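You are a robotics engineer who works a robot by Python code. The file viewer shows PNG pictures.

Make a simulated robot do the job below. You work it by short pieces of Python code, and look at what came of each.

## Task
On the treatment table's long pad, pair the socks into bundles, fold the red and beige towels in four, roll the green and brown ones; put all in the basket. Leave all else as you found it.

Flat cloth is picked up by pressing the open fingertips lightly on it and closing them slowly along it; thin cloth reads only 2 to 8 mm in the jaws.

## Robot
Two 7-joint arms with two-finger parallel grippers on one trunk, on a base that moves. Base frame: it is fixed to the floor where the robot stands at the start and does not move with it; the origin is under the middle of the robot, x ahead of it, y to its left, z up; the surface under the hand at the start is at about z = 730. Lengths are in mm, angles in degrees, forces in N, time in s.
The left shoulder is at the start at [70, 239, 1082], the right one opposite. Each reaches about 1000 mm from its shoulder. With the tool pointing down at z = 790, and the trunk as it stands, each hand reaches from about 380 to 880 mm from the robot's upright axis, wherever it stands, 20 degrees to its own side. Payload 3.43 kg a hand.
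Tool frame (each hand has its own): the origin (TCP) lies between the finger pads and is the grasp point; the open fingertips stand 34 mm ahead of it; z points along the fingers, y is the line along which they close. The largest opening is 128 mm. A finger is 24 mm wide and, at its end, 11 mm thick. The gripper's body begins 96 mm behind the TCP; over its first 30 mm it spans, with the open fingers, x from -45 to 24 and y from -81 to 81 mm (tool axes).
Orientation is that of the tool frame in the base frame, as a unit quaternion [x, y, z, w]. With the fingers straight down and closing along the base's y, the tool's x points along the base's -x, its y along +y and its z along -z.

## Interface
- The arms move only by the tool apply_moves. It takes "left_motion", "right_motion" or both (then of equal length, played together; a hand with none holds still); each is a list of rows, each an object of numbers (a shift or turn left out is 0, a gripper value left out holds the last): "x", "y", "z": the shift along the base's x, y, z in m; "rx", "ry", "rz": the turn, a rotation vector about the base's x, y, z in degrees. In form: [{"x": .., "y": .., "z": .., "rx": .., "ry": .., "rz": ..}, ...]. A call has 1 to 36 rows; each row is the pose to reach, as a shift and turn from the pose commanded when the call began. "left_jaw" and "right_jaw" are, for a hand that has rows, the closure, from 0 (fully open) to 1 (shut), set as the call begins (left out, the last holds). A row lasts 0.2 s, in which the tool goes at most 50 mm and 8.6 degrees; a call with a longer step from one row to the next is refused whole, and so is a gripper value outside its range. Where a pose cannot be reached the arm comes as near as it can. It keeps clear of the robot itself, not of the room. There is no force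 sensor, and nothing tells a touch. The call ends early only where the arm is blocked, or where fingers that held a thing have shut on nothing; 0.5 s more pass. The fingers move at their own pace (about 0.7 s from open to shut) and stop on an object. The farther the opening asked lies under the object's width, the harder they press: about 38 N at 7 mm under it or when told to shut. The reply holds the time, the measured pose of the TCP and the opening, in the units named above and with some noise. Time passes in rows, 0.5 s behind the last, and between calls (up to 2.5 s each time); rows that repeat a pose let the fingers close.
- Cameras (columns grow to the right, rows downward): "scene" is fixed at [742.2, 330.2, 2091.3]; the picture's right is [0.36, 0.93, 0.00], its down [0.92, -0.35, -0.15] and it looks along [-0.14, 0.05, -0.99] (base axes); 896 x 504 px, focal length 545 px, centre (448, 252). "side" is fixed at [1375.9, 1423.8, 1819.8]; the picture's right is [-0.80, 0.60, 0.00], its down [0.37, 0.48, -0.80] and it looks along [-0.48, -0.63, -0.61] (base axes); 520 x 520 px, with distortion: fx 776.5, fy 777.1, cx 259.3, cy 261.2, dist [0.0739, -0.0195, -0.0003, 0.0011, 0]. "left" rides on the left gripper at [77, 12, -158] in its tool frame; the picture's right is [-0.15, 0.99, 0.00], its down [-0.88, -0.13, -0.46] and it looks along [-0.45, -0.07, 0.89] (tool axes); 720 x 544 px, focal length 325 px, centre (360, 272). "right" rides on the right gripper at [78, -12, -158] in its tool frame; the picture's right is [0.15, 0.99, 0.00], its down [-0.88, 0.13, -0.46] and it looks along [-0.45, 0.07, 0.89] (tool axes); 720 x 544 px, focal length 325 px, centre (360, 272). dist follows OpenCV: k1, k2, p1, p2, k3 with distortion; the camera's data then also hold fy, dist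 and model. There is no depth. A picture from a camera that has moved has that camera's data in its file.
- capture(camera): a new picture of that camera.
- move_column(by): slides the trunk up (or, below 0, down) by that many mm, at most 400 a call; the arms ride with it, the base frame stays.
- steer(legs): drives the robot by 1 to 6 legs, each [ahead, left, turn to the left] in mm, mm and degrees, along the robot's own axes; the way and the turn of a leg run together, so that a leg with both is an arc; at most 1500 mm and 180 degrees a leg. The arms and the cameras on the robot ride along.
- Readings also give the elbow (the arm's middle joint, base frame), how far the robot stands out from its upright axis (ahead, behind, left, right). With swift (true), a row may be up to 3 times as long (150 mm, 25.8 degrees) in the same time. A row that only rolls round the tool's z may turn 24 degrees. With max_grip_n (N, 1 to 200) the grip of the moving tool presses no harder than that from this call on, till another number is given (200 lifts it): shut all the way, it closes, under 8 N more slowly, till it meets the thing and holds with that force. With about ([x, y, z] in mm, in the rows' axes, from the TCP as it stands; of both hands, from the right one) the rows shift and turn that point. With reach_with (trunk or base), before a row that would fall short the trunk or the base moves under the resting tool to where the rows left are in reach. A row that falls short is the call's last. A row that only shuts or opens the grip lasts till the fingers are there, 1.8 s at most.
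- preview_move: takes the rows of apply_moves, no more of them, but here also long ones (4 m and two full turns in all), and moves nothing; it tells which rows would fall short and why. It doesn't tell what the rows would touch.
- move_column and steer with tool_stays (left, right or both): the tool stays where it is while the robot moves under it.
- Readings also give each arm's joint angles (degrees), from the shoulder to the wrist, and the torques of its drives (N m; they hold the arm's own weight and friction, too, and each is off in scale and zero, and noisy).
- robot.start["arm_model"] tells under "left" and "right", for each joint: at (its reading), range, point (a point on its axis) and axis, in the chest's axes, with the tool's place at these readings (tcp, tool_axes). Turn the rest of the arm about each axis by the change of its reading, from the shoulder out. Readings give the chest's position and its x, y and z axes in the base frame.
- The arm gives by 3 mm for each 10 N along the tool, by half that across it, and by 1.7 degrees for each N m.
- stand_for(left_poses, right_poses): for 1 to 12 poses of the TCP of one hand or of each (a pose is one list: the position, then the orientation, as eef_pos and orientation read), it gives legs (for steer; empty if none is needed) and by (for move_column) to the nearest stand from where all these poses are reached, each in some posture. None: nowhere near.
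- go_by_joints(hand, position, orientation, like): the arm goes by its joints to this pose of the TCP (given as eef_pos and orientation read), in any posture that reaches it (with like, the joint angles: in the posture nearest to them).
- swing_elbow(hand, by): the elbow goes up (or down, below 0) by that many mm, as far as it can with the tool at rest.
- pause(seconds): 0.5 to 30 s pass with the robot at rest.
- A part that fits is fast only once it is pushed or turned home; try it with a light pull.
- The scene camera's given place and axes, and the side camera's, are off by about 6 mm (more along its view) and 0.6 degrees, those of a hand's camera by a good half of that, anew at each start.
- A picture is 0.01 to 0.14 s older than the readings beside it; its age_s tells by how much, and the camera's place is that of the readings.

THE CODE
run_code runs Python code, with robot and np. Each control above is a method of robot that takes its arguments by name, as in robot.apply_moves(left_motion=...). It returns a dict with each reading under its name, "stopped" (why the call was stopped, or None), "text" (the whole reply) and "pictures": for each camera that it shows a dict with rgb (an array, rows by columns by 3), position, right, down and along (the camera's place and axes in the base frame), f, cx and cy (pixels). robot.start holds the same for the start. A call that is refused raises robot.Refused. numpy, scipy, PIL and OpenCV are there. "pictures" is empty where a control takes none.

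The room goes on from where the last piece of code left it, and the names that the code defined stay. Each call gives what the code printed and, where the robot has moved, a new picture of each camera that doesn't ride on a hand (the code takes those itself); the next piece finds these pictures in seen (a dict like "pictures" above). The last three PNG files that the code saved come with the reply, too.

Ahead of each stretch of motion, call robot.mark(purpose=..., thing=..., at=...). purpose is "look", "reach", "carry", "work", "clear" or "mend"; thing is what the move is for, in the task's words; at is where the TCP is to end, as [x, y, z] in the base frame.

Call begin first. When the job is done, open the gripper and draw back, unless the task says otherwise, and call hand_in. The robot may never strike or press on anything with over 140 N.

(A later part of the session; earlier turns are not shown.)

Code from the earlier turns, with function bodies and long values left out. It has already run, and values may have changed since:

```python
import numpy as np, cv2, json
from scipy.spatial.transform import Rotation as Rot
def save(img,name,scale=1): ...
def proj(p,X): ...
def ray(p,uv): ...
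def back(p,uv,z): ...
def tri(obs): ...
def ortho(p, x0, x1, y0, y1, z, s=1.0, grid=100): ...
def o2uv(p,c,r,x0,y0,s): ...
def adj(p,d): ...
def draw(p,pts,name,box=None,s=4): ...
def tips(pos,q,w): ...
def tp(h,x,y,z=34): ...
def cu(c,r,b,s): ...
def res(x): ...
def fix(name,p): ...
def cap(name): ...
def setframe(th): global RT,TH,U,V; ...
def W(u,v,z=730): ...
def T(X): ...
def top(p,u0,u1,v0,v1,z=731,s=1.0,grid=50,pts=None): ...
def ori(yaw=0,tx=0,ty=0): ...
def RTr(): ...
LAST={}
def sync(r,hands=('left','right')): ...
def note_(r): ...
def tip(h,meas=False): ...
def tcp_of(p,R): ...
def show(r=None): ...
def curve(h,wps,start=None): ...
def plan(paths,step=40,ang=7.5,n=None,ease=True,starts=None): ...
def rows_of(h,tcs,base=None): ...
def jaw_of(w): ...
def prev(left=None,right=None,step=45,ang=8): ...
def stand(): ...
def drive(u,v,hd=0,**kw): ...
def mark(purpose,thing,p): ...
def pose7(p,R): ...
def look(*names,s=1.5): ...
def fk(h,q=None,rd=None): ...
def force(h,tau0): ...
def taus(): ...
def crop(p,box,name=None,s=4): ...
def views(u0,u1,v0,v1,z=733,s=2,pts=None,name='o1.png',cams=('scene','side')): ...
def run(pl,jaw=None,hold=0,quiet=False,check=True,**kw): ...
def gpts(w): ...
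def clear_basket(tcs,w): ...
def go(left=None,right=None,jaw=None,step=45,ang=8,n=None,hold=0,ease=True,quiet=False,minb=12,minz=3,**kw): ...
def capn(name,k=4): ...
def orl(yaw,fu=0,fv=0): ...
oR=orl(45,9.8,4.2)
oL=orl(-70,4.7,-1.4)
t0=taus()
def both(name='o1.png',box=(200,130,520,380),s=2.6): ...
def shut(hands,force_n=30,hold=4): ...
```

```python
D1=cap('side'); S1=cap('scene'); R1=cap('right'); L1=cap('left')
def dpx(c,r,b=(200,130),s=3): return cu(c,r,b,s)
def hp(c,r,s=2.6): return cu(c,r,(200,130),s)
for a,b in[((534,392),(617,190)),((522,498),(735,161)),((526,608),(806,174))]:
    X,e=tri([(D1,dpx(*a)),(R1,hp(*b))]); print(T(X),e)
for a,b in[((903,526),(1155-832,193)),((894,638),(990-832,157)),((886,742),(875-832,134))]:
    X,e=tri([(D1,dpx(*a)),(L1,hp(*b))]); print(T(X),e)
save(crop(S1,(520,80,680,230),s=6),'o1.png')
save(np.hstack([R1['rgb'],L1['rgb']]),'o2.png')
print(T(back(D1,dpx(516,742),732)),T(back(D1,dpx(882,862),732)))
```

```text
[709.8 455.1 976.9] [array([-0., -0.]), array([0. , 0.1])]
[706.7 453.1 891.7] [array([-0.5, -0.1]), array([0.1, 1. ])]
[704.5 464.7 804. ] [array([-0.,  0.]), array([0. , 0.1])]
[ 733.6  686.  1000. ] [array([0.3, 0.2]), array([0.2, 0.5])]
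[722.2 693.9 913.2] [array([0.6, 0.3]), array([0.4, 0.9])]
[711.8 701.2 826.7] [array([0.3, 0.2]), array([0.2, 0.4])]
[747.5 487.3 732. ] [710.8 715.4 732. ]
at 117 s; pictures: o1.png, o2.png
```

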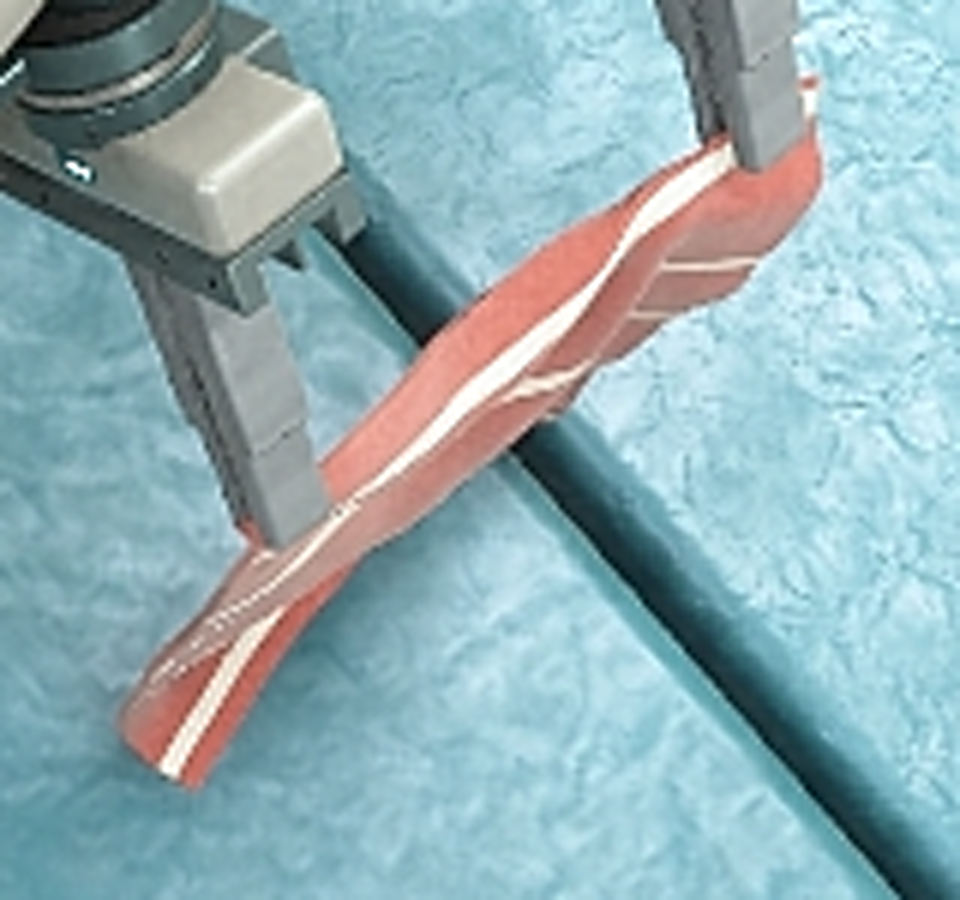

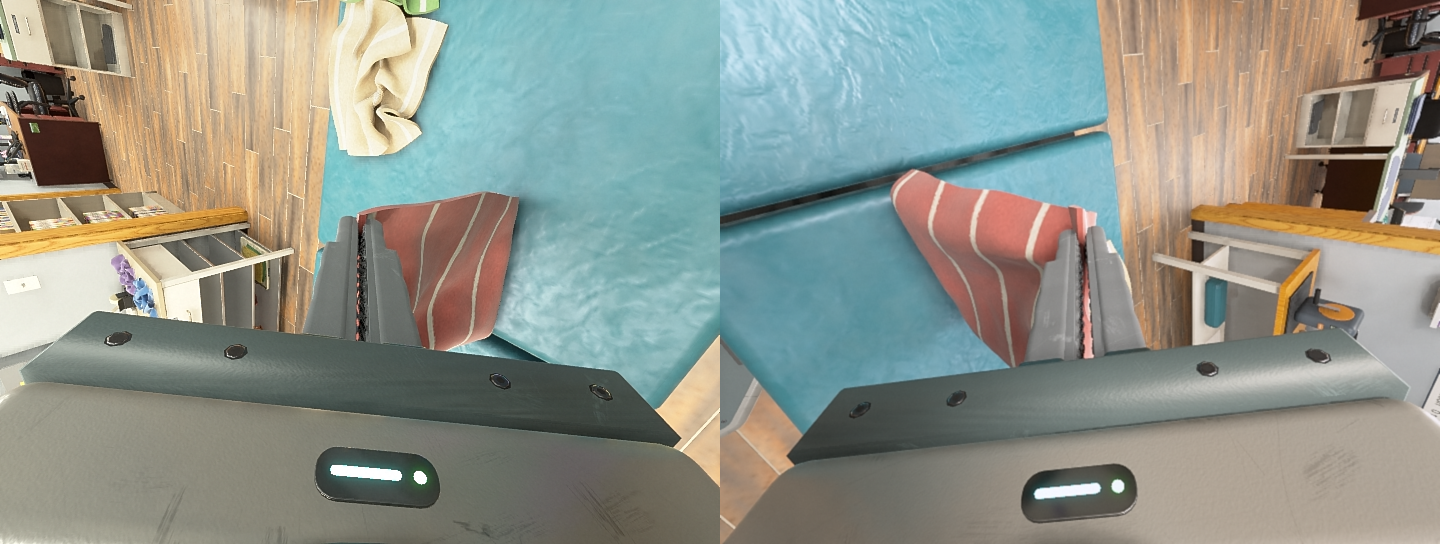

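```python
def pair(wps,vc,sep,dl=(0,0,0),yl=-90,yr=90):
    """wps: (u,z,lean[,vc]) for the right hand; the left is offset by dl"""
    Lw=[];Rw=[]
    for w in wps:
        c=w[3] if len(w)>3 else vc
        Rw.append(((w[0],c-sep/2,w[1]),orl(yr,w[2]))); Lw.append((np.array((w[0],c+sep/2,w[1]))+dl,orl(yl,w[2])))
    return dict(left=Lw,right=Rw)
A=pair([(680,1112,32,540),(610,1120,20,480),(595,1116,18)],470,219,(0,0,-19))
B=pair([(625,1092,20),(720,1008,25),(830,905,30)],470,219,(0,0,-19))
prev(left=A['left']+B['left'],right=A['right']+B['right'],step=30)
```

```text
19 rows; every row is in reach
at 117 s; pictures: scene, side
```

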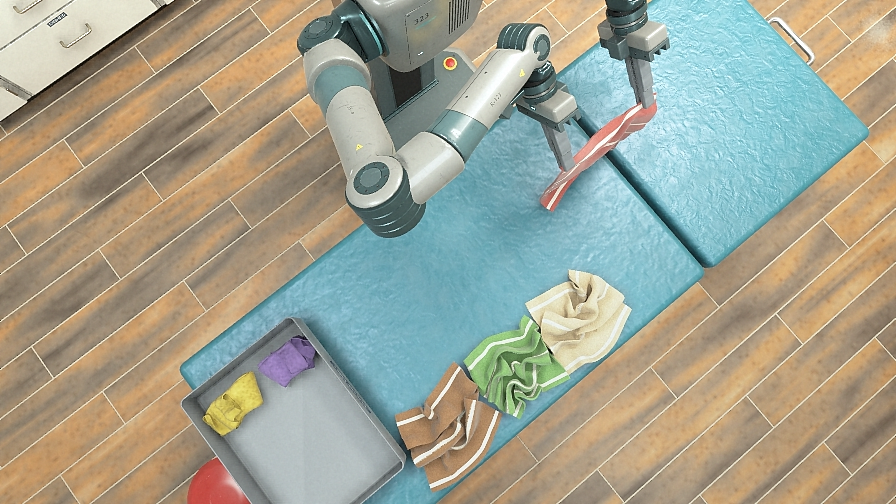

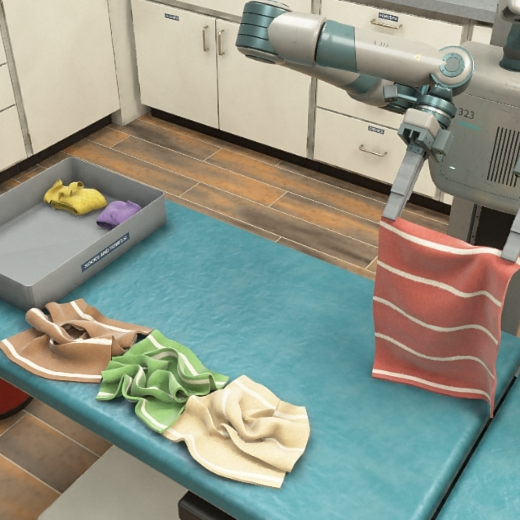

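```python
mark('work','red towel: first fold',(595,470,1116))
go(**A,step=30)
both()
crop(cap('side'),(200,100,520,460),'d.png',3);
```

```text
left tip [ 594.8  576.7 1097.7] cmd [ 595.   579.5 1097. ] w 4.7 j [133, 31, -88, 126, 116, -89, 5]
right tip [ 594.2  359.6 1116. ] cmd [ 595.   360.5 1116. ] w 2.3 j [125, 35, -75, 126, 115, -101, 5]
at 120 s; pictures: scene, side, o1.png, d.png
```

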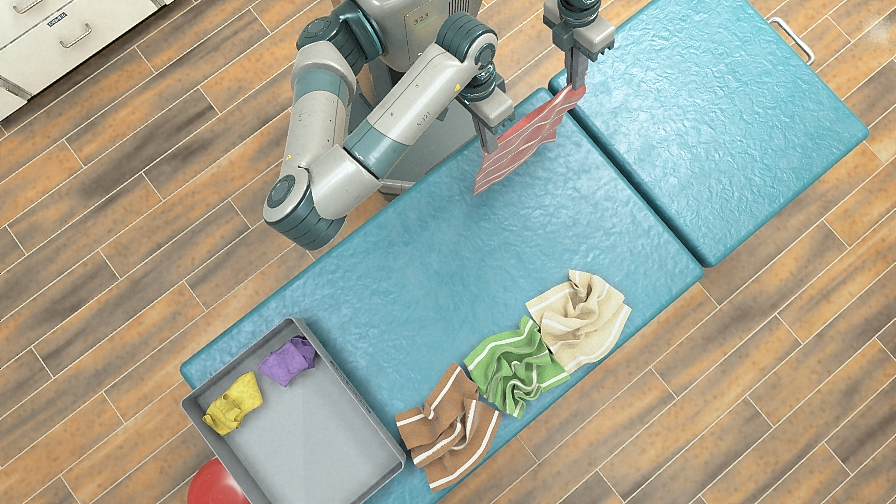

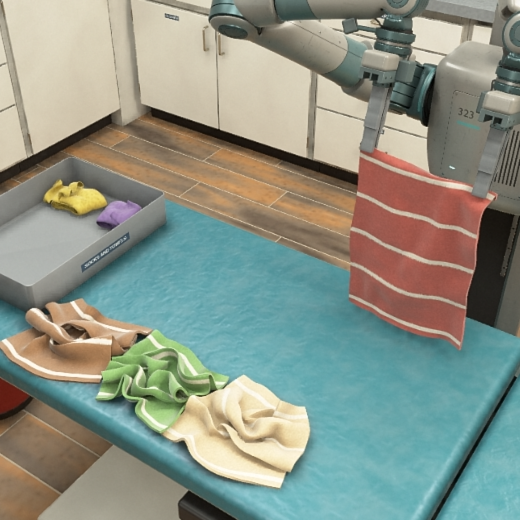

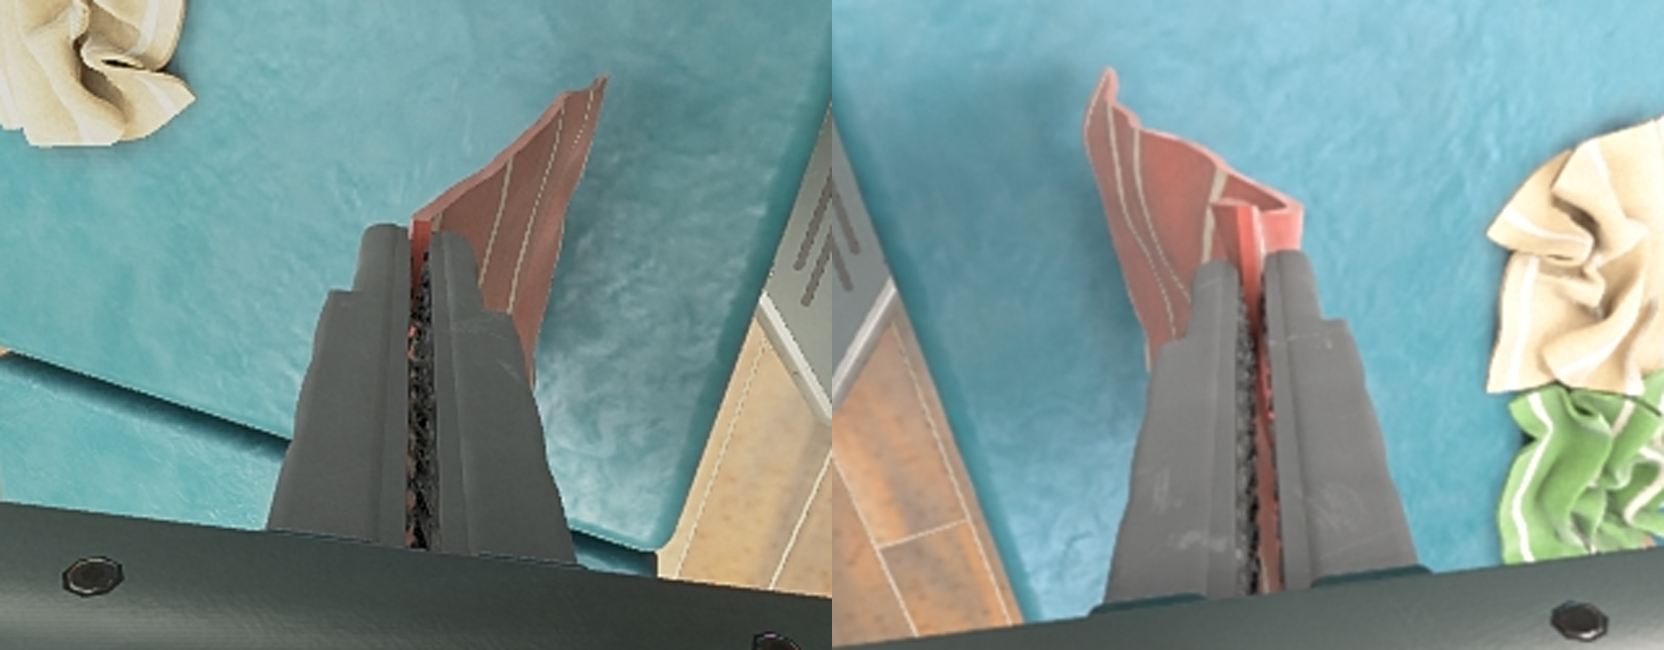

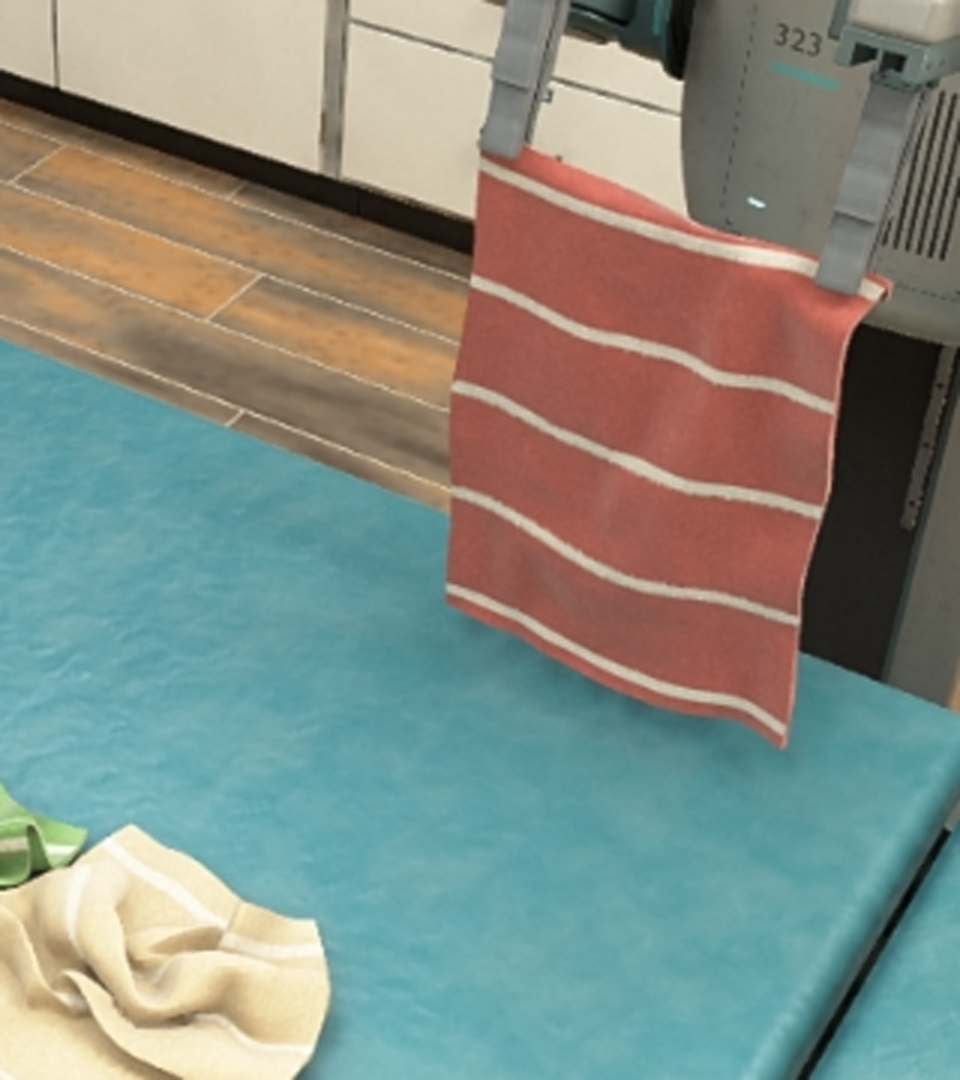

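```python
mark('work','red towel: first fold',(835,470,905))
B=pair([(635,1097,20),(675,1068,22),(760,985,26),(835,905,30)],470,218,(0,0,-19))
go(**B,step=30)
both()
views(540,900,300,660,733,2.5,name='o2.png')
```

```text
left tip [834.4 576.9 886.5] cmd [835. 579. 886.] w 4.7 j [108, 28, -107, 112, 71, -73, -1]
right tip [833.9 359.6 905.3] cmd [835. 361. 905.] w 2.3 j [99, 34, -93, 114, 68, -84, -9]
at 125 s; pictures: scene, side, o1.png, o2.png
```

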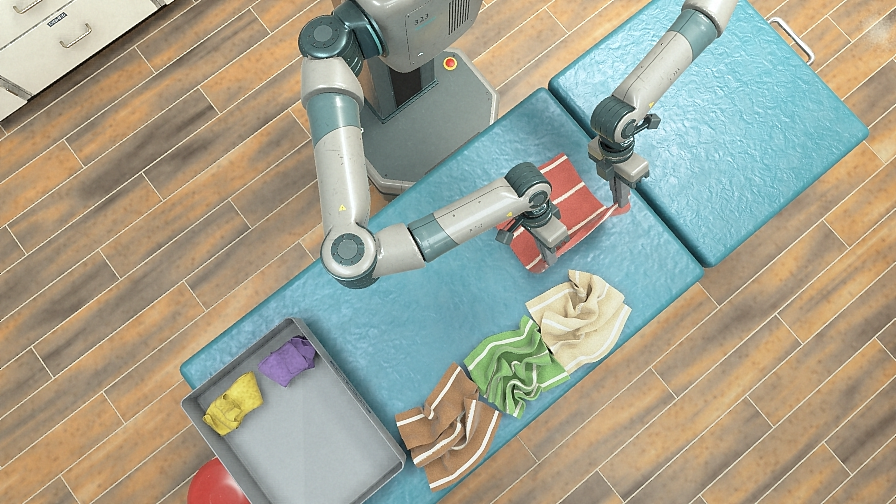

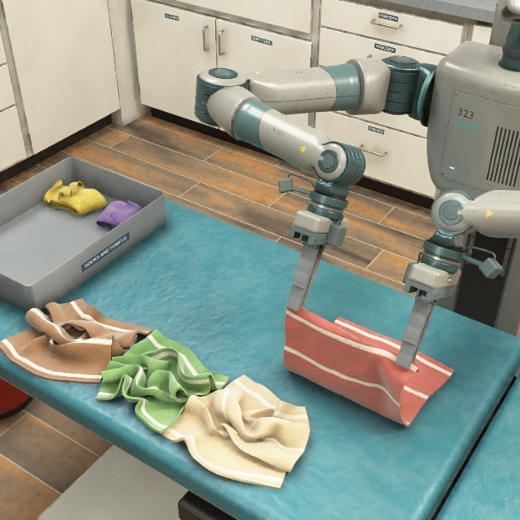

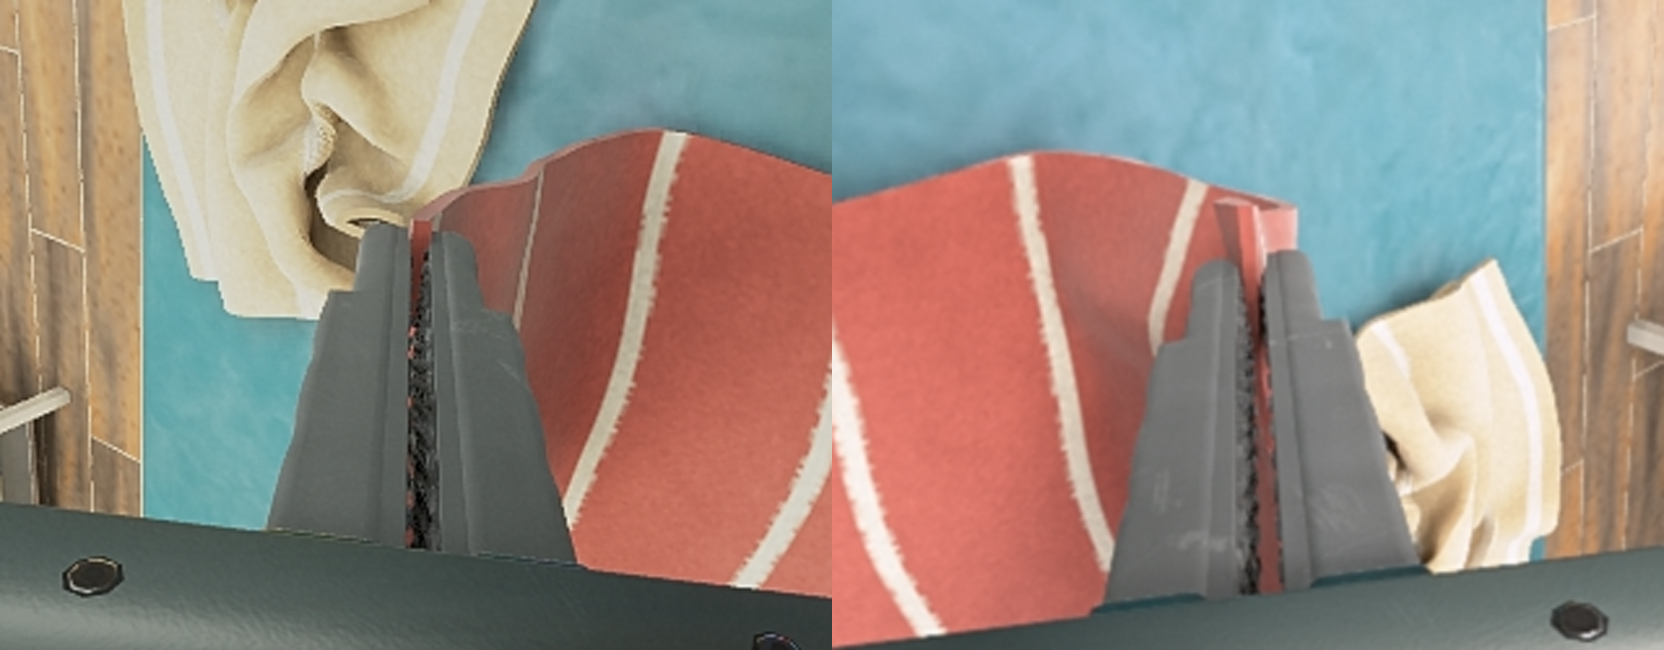

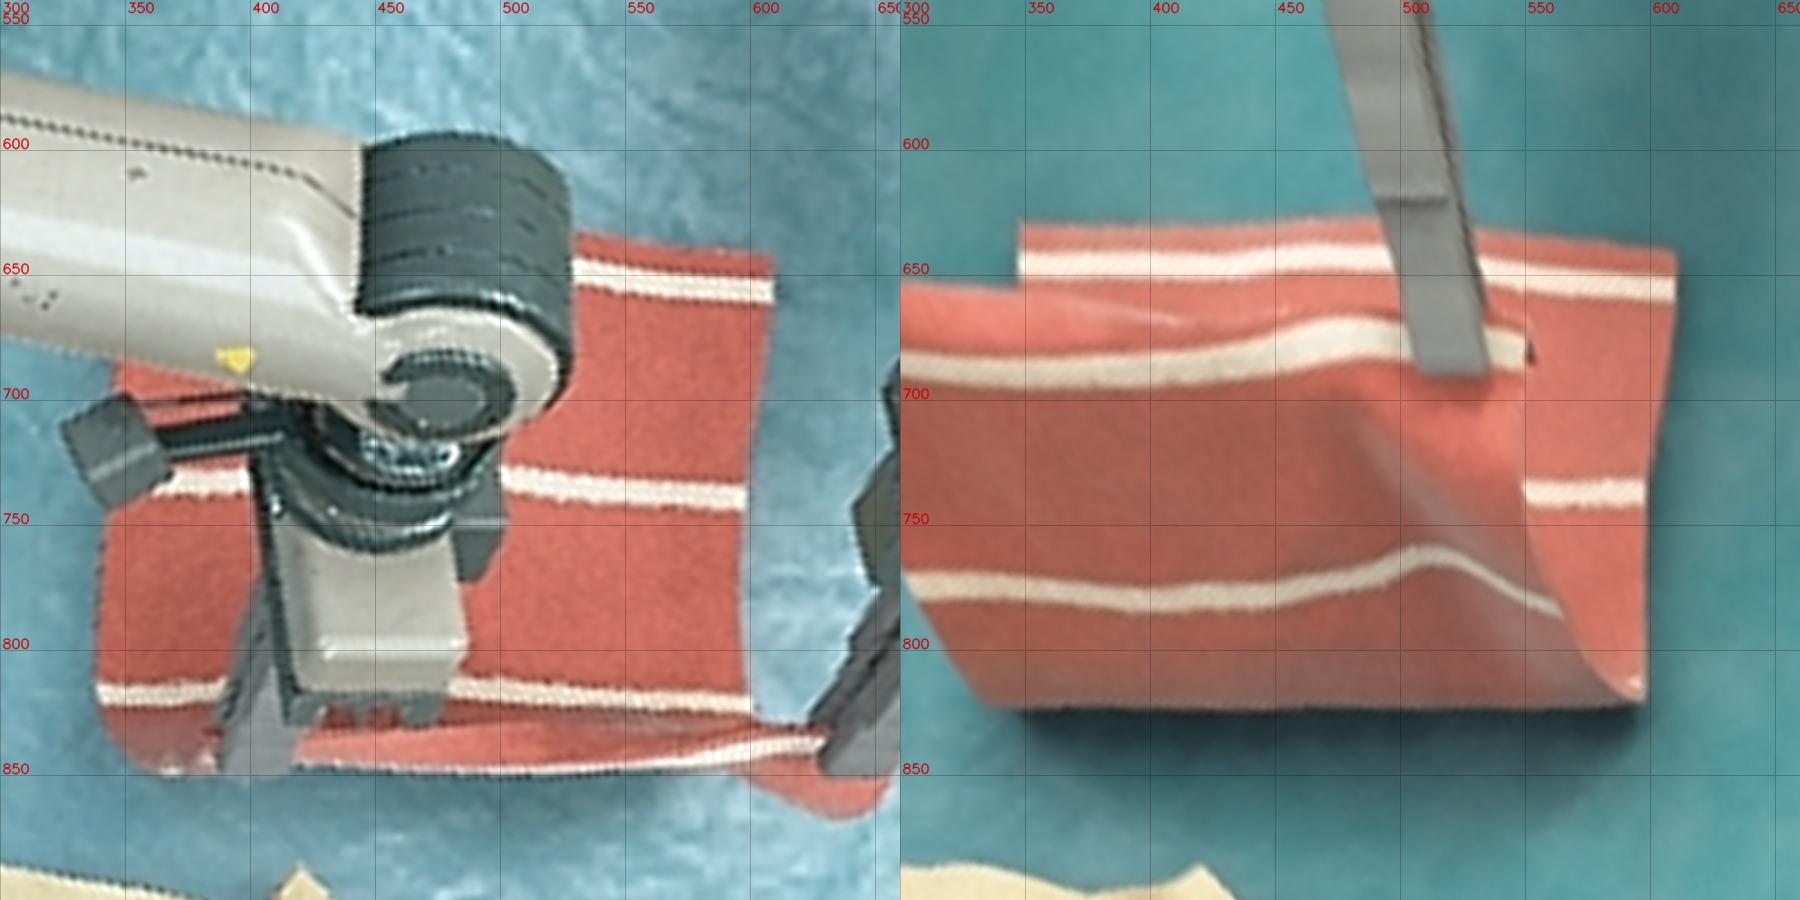

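```python
mark('work','red towel: first fold',(660,472,747))
go(right=[((785,361,892),orl(90,36)),((718,361,852),orl(90,44)),((665,362,790),orl(90,50)),((645,362,748),orl(88,52))],
   left=[((793,579,873),orl(-90,36)),((735,580,837),orl(-90,44)),((691,581,785),orl(-90,50)),((673,582,749),orl(-92,52))],step=28)
both()
views(540,900,300,660,737,2.5,name='o2.png')
```

```text
Traceback (most recent call last):
  File "code40", line 3, in <module>
    go(right=[((785,361,892),orl(90,36)),((718,361,852),orl(90,44)),((665,362,790),orl(90,50)),((645,362,748),orl(88,52))],
    ~~^^^^^^^^^^^^^^^^^^^^^^^^^^^^^^^^^^^^^^^^^^^^^^^^^^^^^^^^^^^^^^^^^^^^^^^^^^^^^^^^^^^^^^^^^^^^^^^^^^^^^^^^^^^^^^^^^^^^^
  File "code29", line 37, in go
    return run(pl,jaw,hold,quiet,**kw)
  File "code17", line 10, in run
    if 'every row is in reach' not in t: raise RuntimeError('not moved: %d rows; '%n+t)
                                         ^^^^^^^^^^^^^^^^^^^^^^^^^^^^^^^^^^^^^^^^^^^^^^
RuntimeError: not moved: 11 rows; right hand would fall short: row 7, 8, 9, 10, 11 (row 7: joint 4 at its end (1 is at the shoulder); short by 28.0 mm and 2.0 degrees; the last pose is in reach with the trunk moved by 50.0 mm; with reach_with the robot looks for a place from which the rows are in reach)
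at 125 s; pictures: scene, side
```

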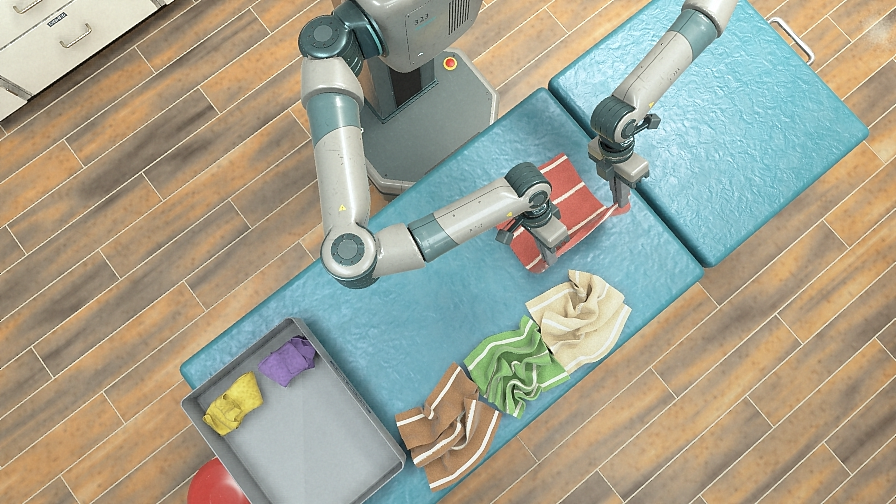

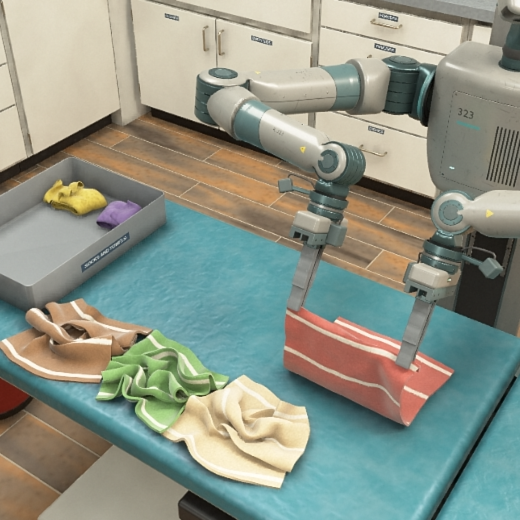

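```python
def column(by,**kw):
    r=robot.move_column(by=by,**kw); note_(r); sync(r); print('chest',LAST['chest position'],r['stopped']); show()
column(130,tool_stays='both')
go(right=[((785,361,892),orl(90,36)),((718,361,852),orl(90,43)),((665,362,790),orl(90,47)),((645,362,748),orl(88,48))],
   left=[((793,579,873),orl(-90,36)),((735,580,837),orl(-90,43)),((691,581,785),orl(-90,47)),((673,582,749),orl(-92,48))],step=28)
both()
views(540,900,300,660,737,2.5,name='o2.png')
```

```text
chest [5.4, 514.3, 1212.8] None
left tip [834.9 576.7 885.6] cmd [834.9 576.7 885.6] w 4.7 j [96, 26, -113, 111, 56, -69, 6]
right tip [834.  359.8 903.9] cmd [834.  359.8 903.9] w 2.3 j [88, 33, -99, 113, 54, -77, -4]
left tip [671.5 581.4 749.9] cmd [673. 582. 749.] w 4.7 j [72, 21, -129, 130, 7, -99, 35]
right tip [643.7 362.6 749.6] cmd [645. 362. 748.] w 2.3 j [62, 30, -120, 134, -2, -102, 28]
at 130 s; pictures: scene, side, o1.png, o2.png
```

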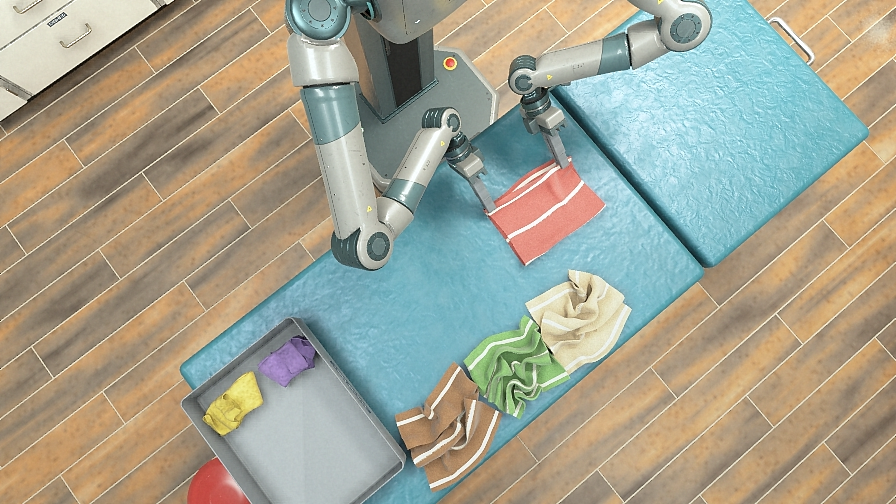

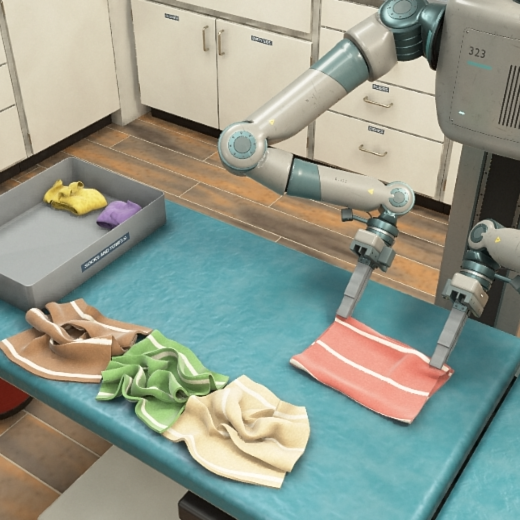

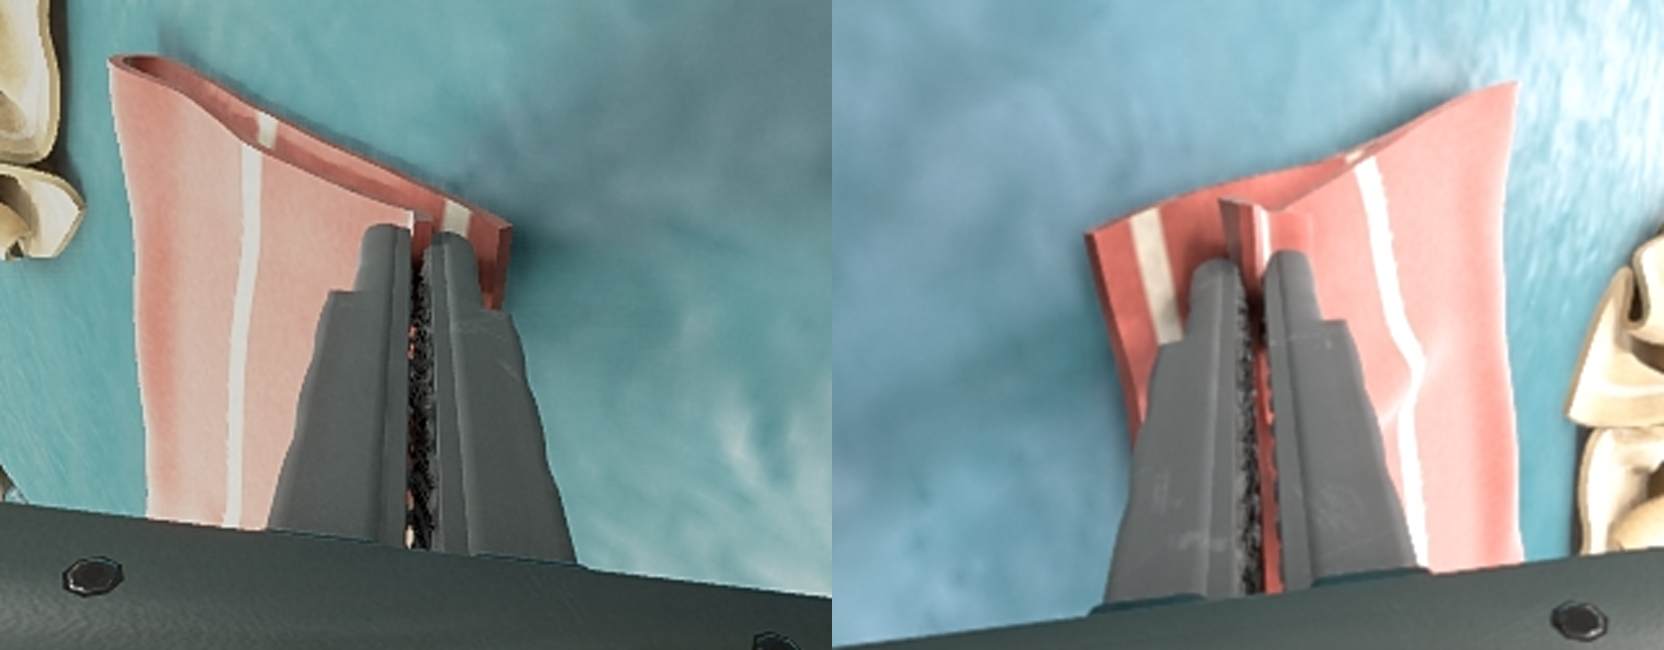

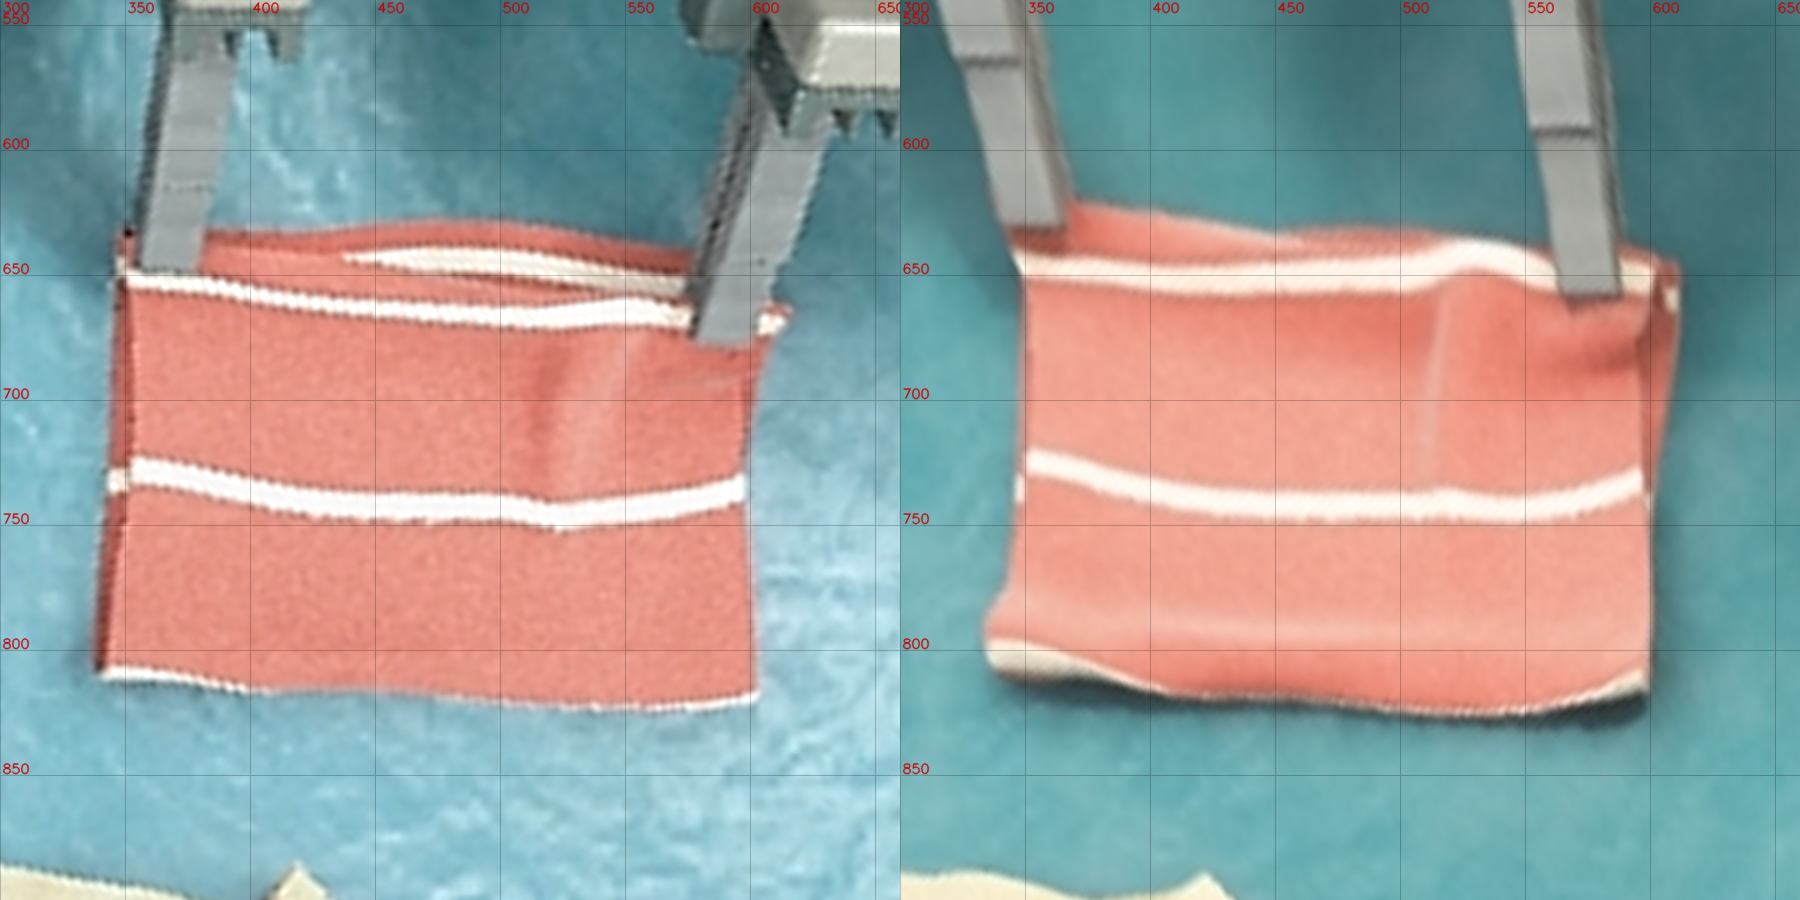

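```python
mark('clear','red towel',(650,560,800))
pl_,_=tip('left'); pr_,_=tip('right')
go(left=[(pl_+[0,0,1],None)],right=[(pr_+[0,0,1],None)],n=1,jaw={'left':18,'right':18},quiet=True)
go(left=[(pl_+[-30,0,10],None),((640,600,800),orl(-70,30)),((670,640,830),orl(-45,10))],right=[(pr_+[-24,0,12],None),((622,365,800),orl(70,30)),((660,380,835),orl(45,15))],step=35)
views(540,900,300,660,737,2.5,name='o2.png')
pp=look('left','right')
```

```text
left tip [669.7 641.2 830.2] cmd [670. 640. 830.] w 18.3 j [79, 40, -96, 126, 64, -84, 44]
right tip [660.5 381.3 836. ] cmd [660. 380. 835.] w 18.3 j [66, 32, -82, 129, 55, -99, 47]
at 135 s; pictures: scene, side, o2.png, left.png, right.png
```

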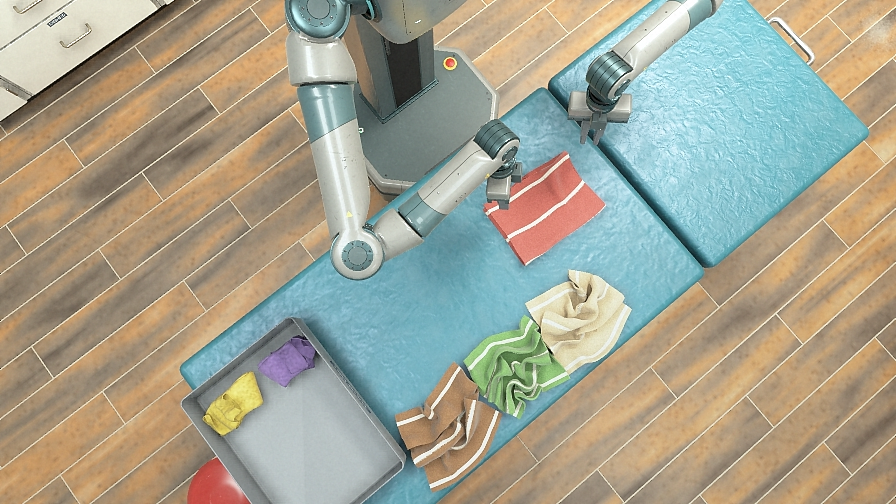

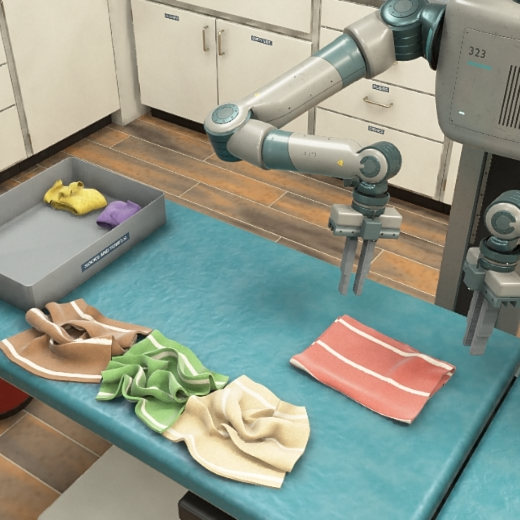

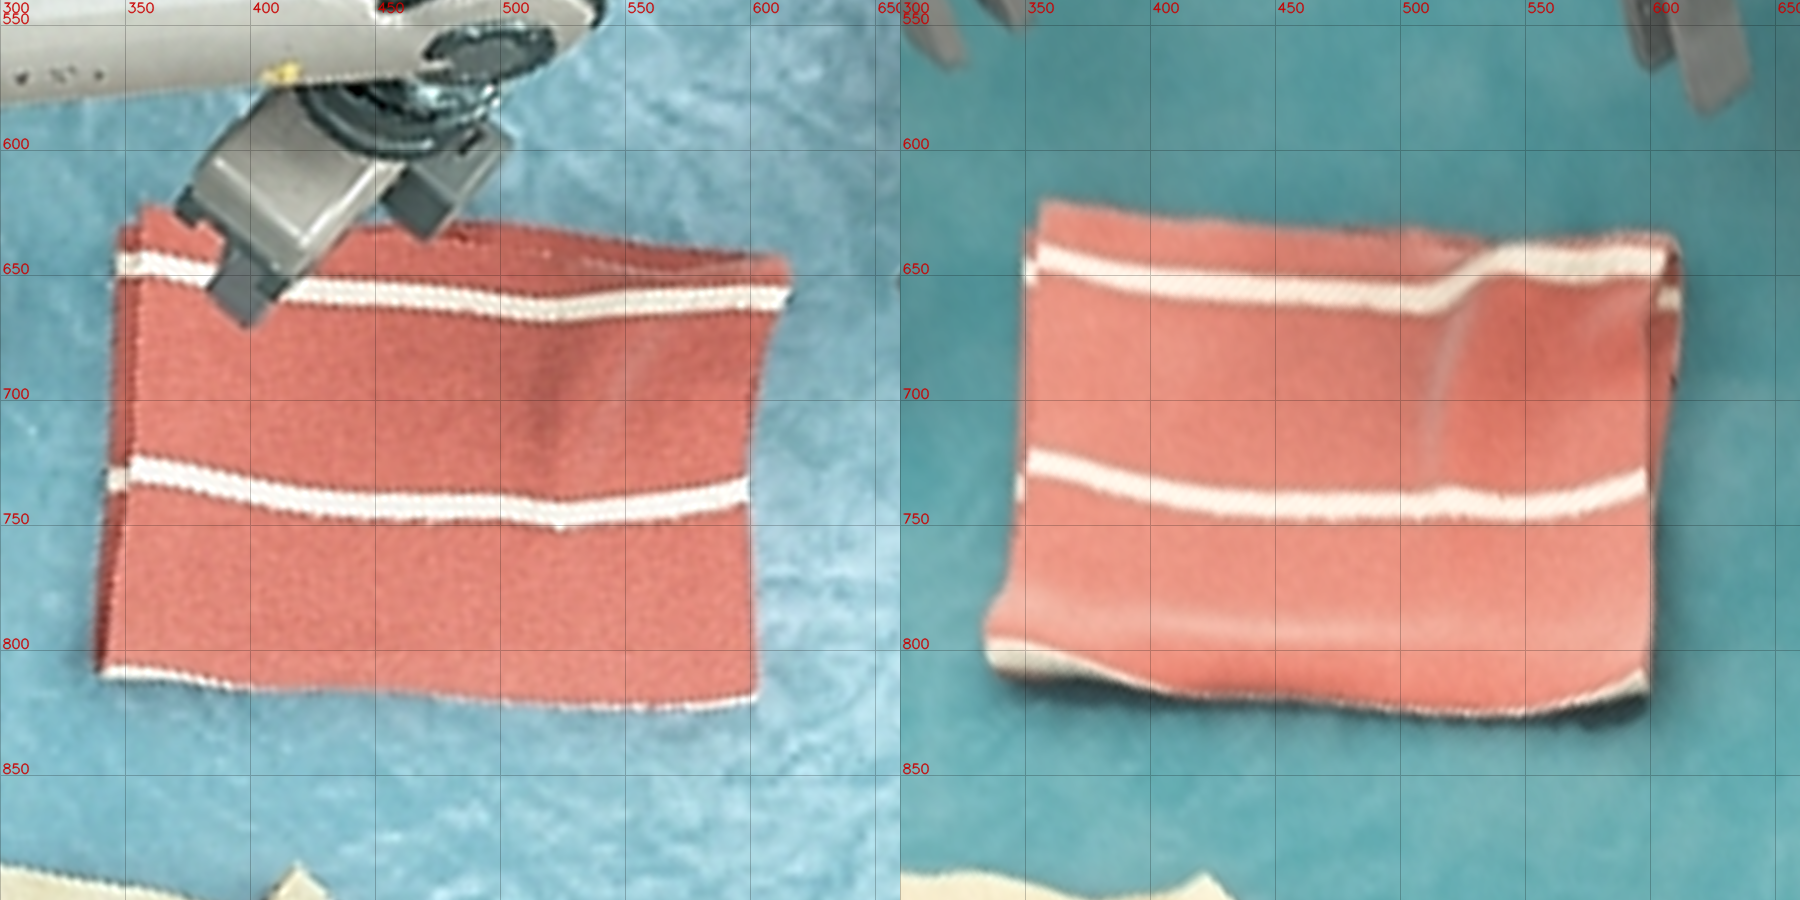

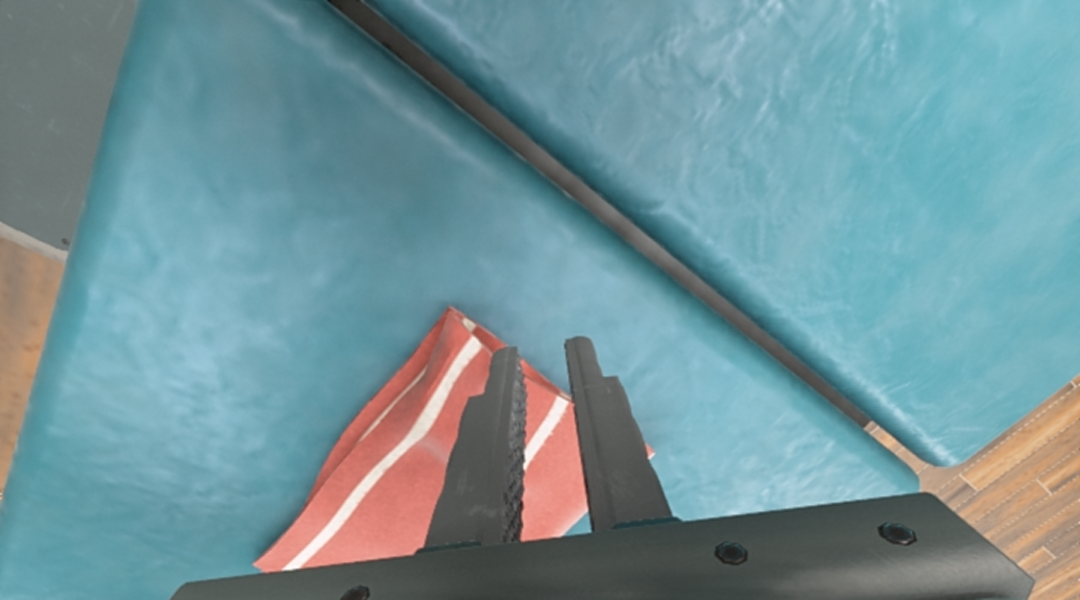

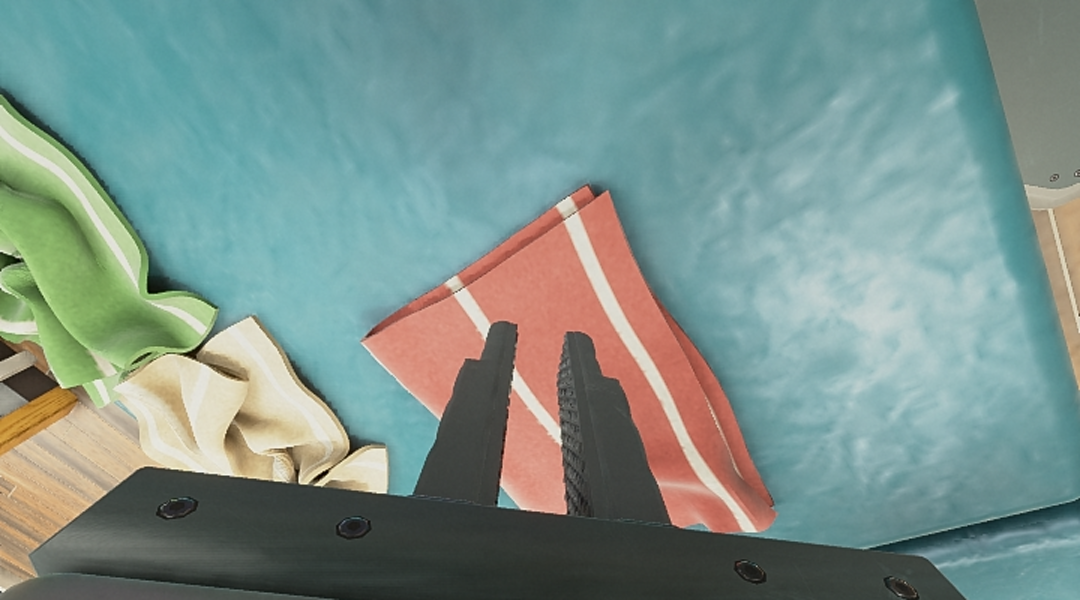

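```python
def prevs(left,right,du=0,dv=0,dz=0):
    """preview as if the base stood du,dv further and the trunk dz higher"""
    o=np.array([du,dv,dz],float)
    f=lambda W_:[(np.array(p,float)-o,R) for p,R in W_]
    pl=plan({h:f(w) for h,w in(('left',left),('right',right)) if w is not None},45,8); n=len(next(iter(pl.values())))
    idx=np.unique(np.round(np.linspace(0,n-1,min(n,36))).astype(int))
    t=robot.preview_move(**{h+'_motion':rows_of(h,[pl[h][i] for i in idx]) for h in pl})['text']
    return t[:230]
def fold2(u,fu,v0=586,v1=362,lean=35):
    return [((u,v0,790),orl(0,fu,-7)),((u,v0,733),orl(0,fu,-7)),((u,v0-25,800),orl(0,fu,-5)),((u,(v0+v1)/2,842),orl(0,fu,10)),((u,v1+30,805),orl(0,fu,lean-8)),((u,v1,752),orl(0,fu,lean))]
for dv in(0,-60,-100):
  for dz in(0,-130):
    print(dv,dz,'L far:',prevs(fold2(792,0),fold2(668,18),0,dv,dz))
    print(dv,dz,'R far:',prevs(fold2(668,18),fold2(792,0),0,dv,dz))
```

```text
0 0 L far: left hand would fall short: row 20, 21, 22 (row 20: joint 2 at its end (1 is at the shoulder); short by 5.0 mm and 1.0 degrees; no clear posture reaches the last pose from here; it does with the base 0.0 mm ahead and -100.0 to the
0 0 R far: every row is in reach
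0 -130 L far: left hand would fall short: row 24, 25 (row 24: joint 2 at its end (1 is at the shoulder); short by 22.0 mm and 3.0 degrees; no clear posture reaches the last pose from here; it does with the base 0.0 mm ahead and -100.0 to the le
0 -130 R far: every row is in reach
-60 0 L far: left hand would fall short: row 25 (row 25: joint 2 at its end (1 is at the shoulder); short by 7.0 mm and 1.0 degrees; the last pose is in reach with the trunk moved by -50.0 mm; with reach_with the robot looks for a place from w
-60 0 R far: every row is in reach
-60 -130 L far: every row is in reach
-60 -130 R far: every row is in reach
-100 0 L far: every row is in reach
-100 0 R far: right hand would fall short: row 15, 16, 17 (row 15: joint 2 at its end (1 is at the shoulder); short by 27.0 mm and 0.0 degrees; another posture of the arm reaches the last pose; with reach_with the robot looks for a place from w
-100 -130 L far: every row is in reach
-100 -130 R far: every row is in reach
at 135 s; pictures: scene, side
```

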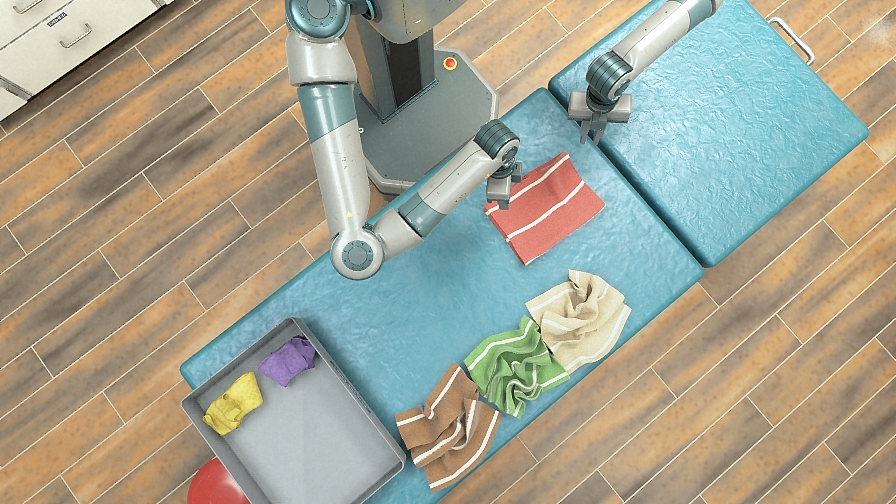

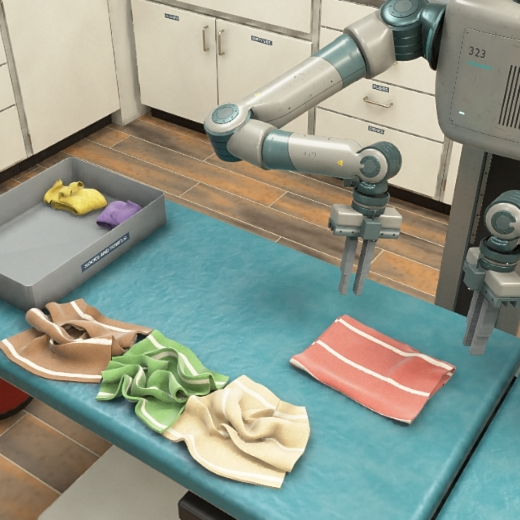

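```python
def orf(fu,fv,yaw=0): return Rot.from_euler('x',fv,degrees=True)*Rot.from_euler('y',-fu,degrees=True)*ori(yaw)
mark('reach','red towel side edge',(735,592,733))
go(left=[((668,625,815),orf(16,-5,-15)),((674,598,780),orf(18,-7)),((675,595,752),None)],
   right=[((770,450,830),orf(3,0,12)),((795,575,785),orf(0,-7)),((795,589,752),None)],jaw={'left':44,'right':44},quiet=True)
t0=taus()
go(left=[((675,595,734.2),None)],right=[((795,589,730.5),None)],n=2)
for h in t0: print(h,force(h,t0[h])[0])
both()
crop(cap('side'),(270,270,500,450),'d.png',5);
```

```text
left tip [674.1 596.4 736.9] cmd [675.  595.  734.2] w 44.5 j [61, 37, -93, 123, 41, -79, 91]
right tip [794.8 590.  733.9] cmd [795.  589.  730.5] w 44.5 j [65, -8, -80, 57, 59, -93, 63]
left [-0.6  1.8  6.8]
right [ 1.3 -1.3  8. ]
at 139 s; pictures: scene, side, o1.png, d.png
```

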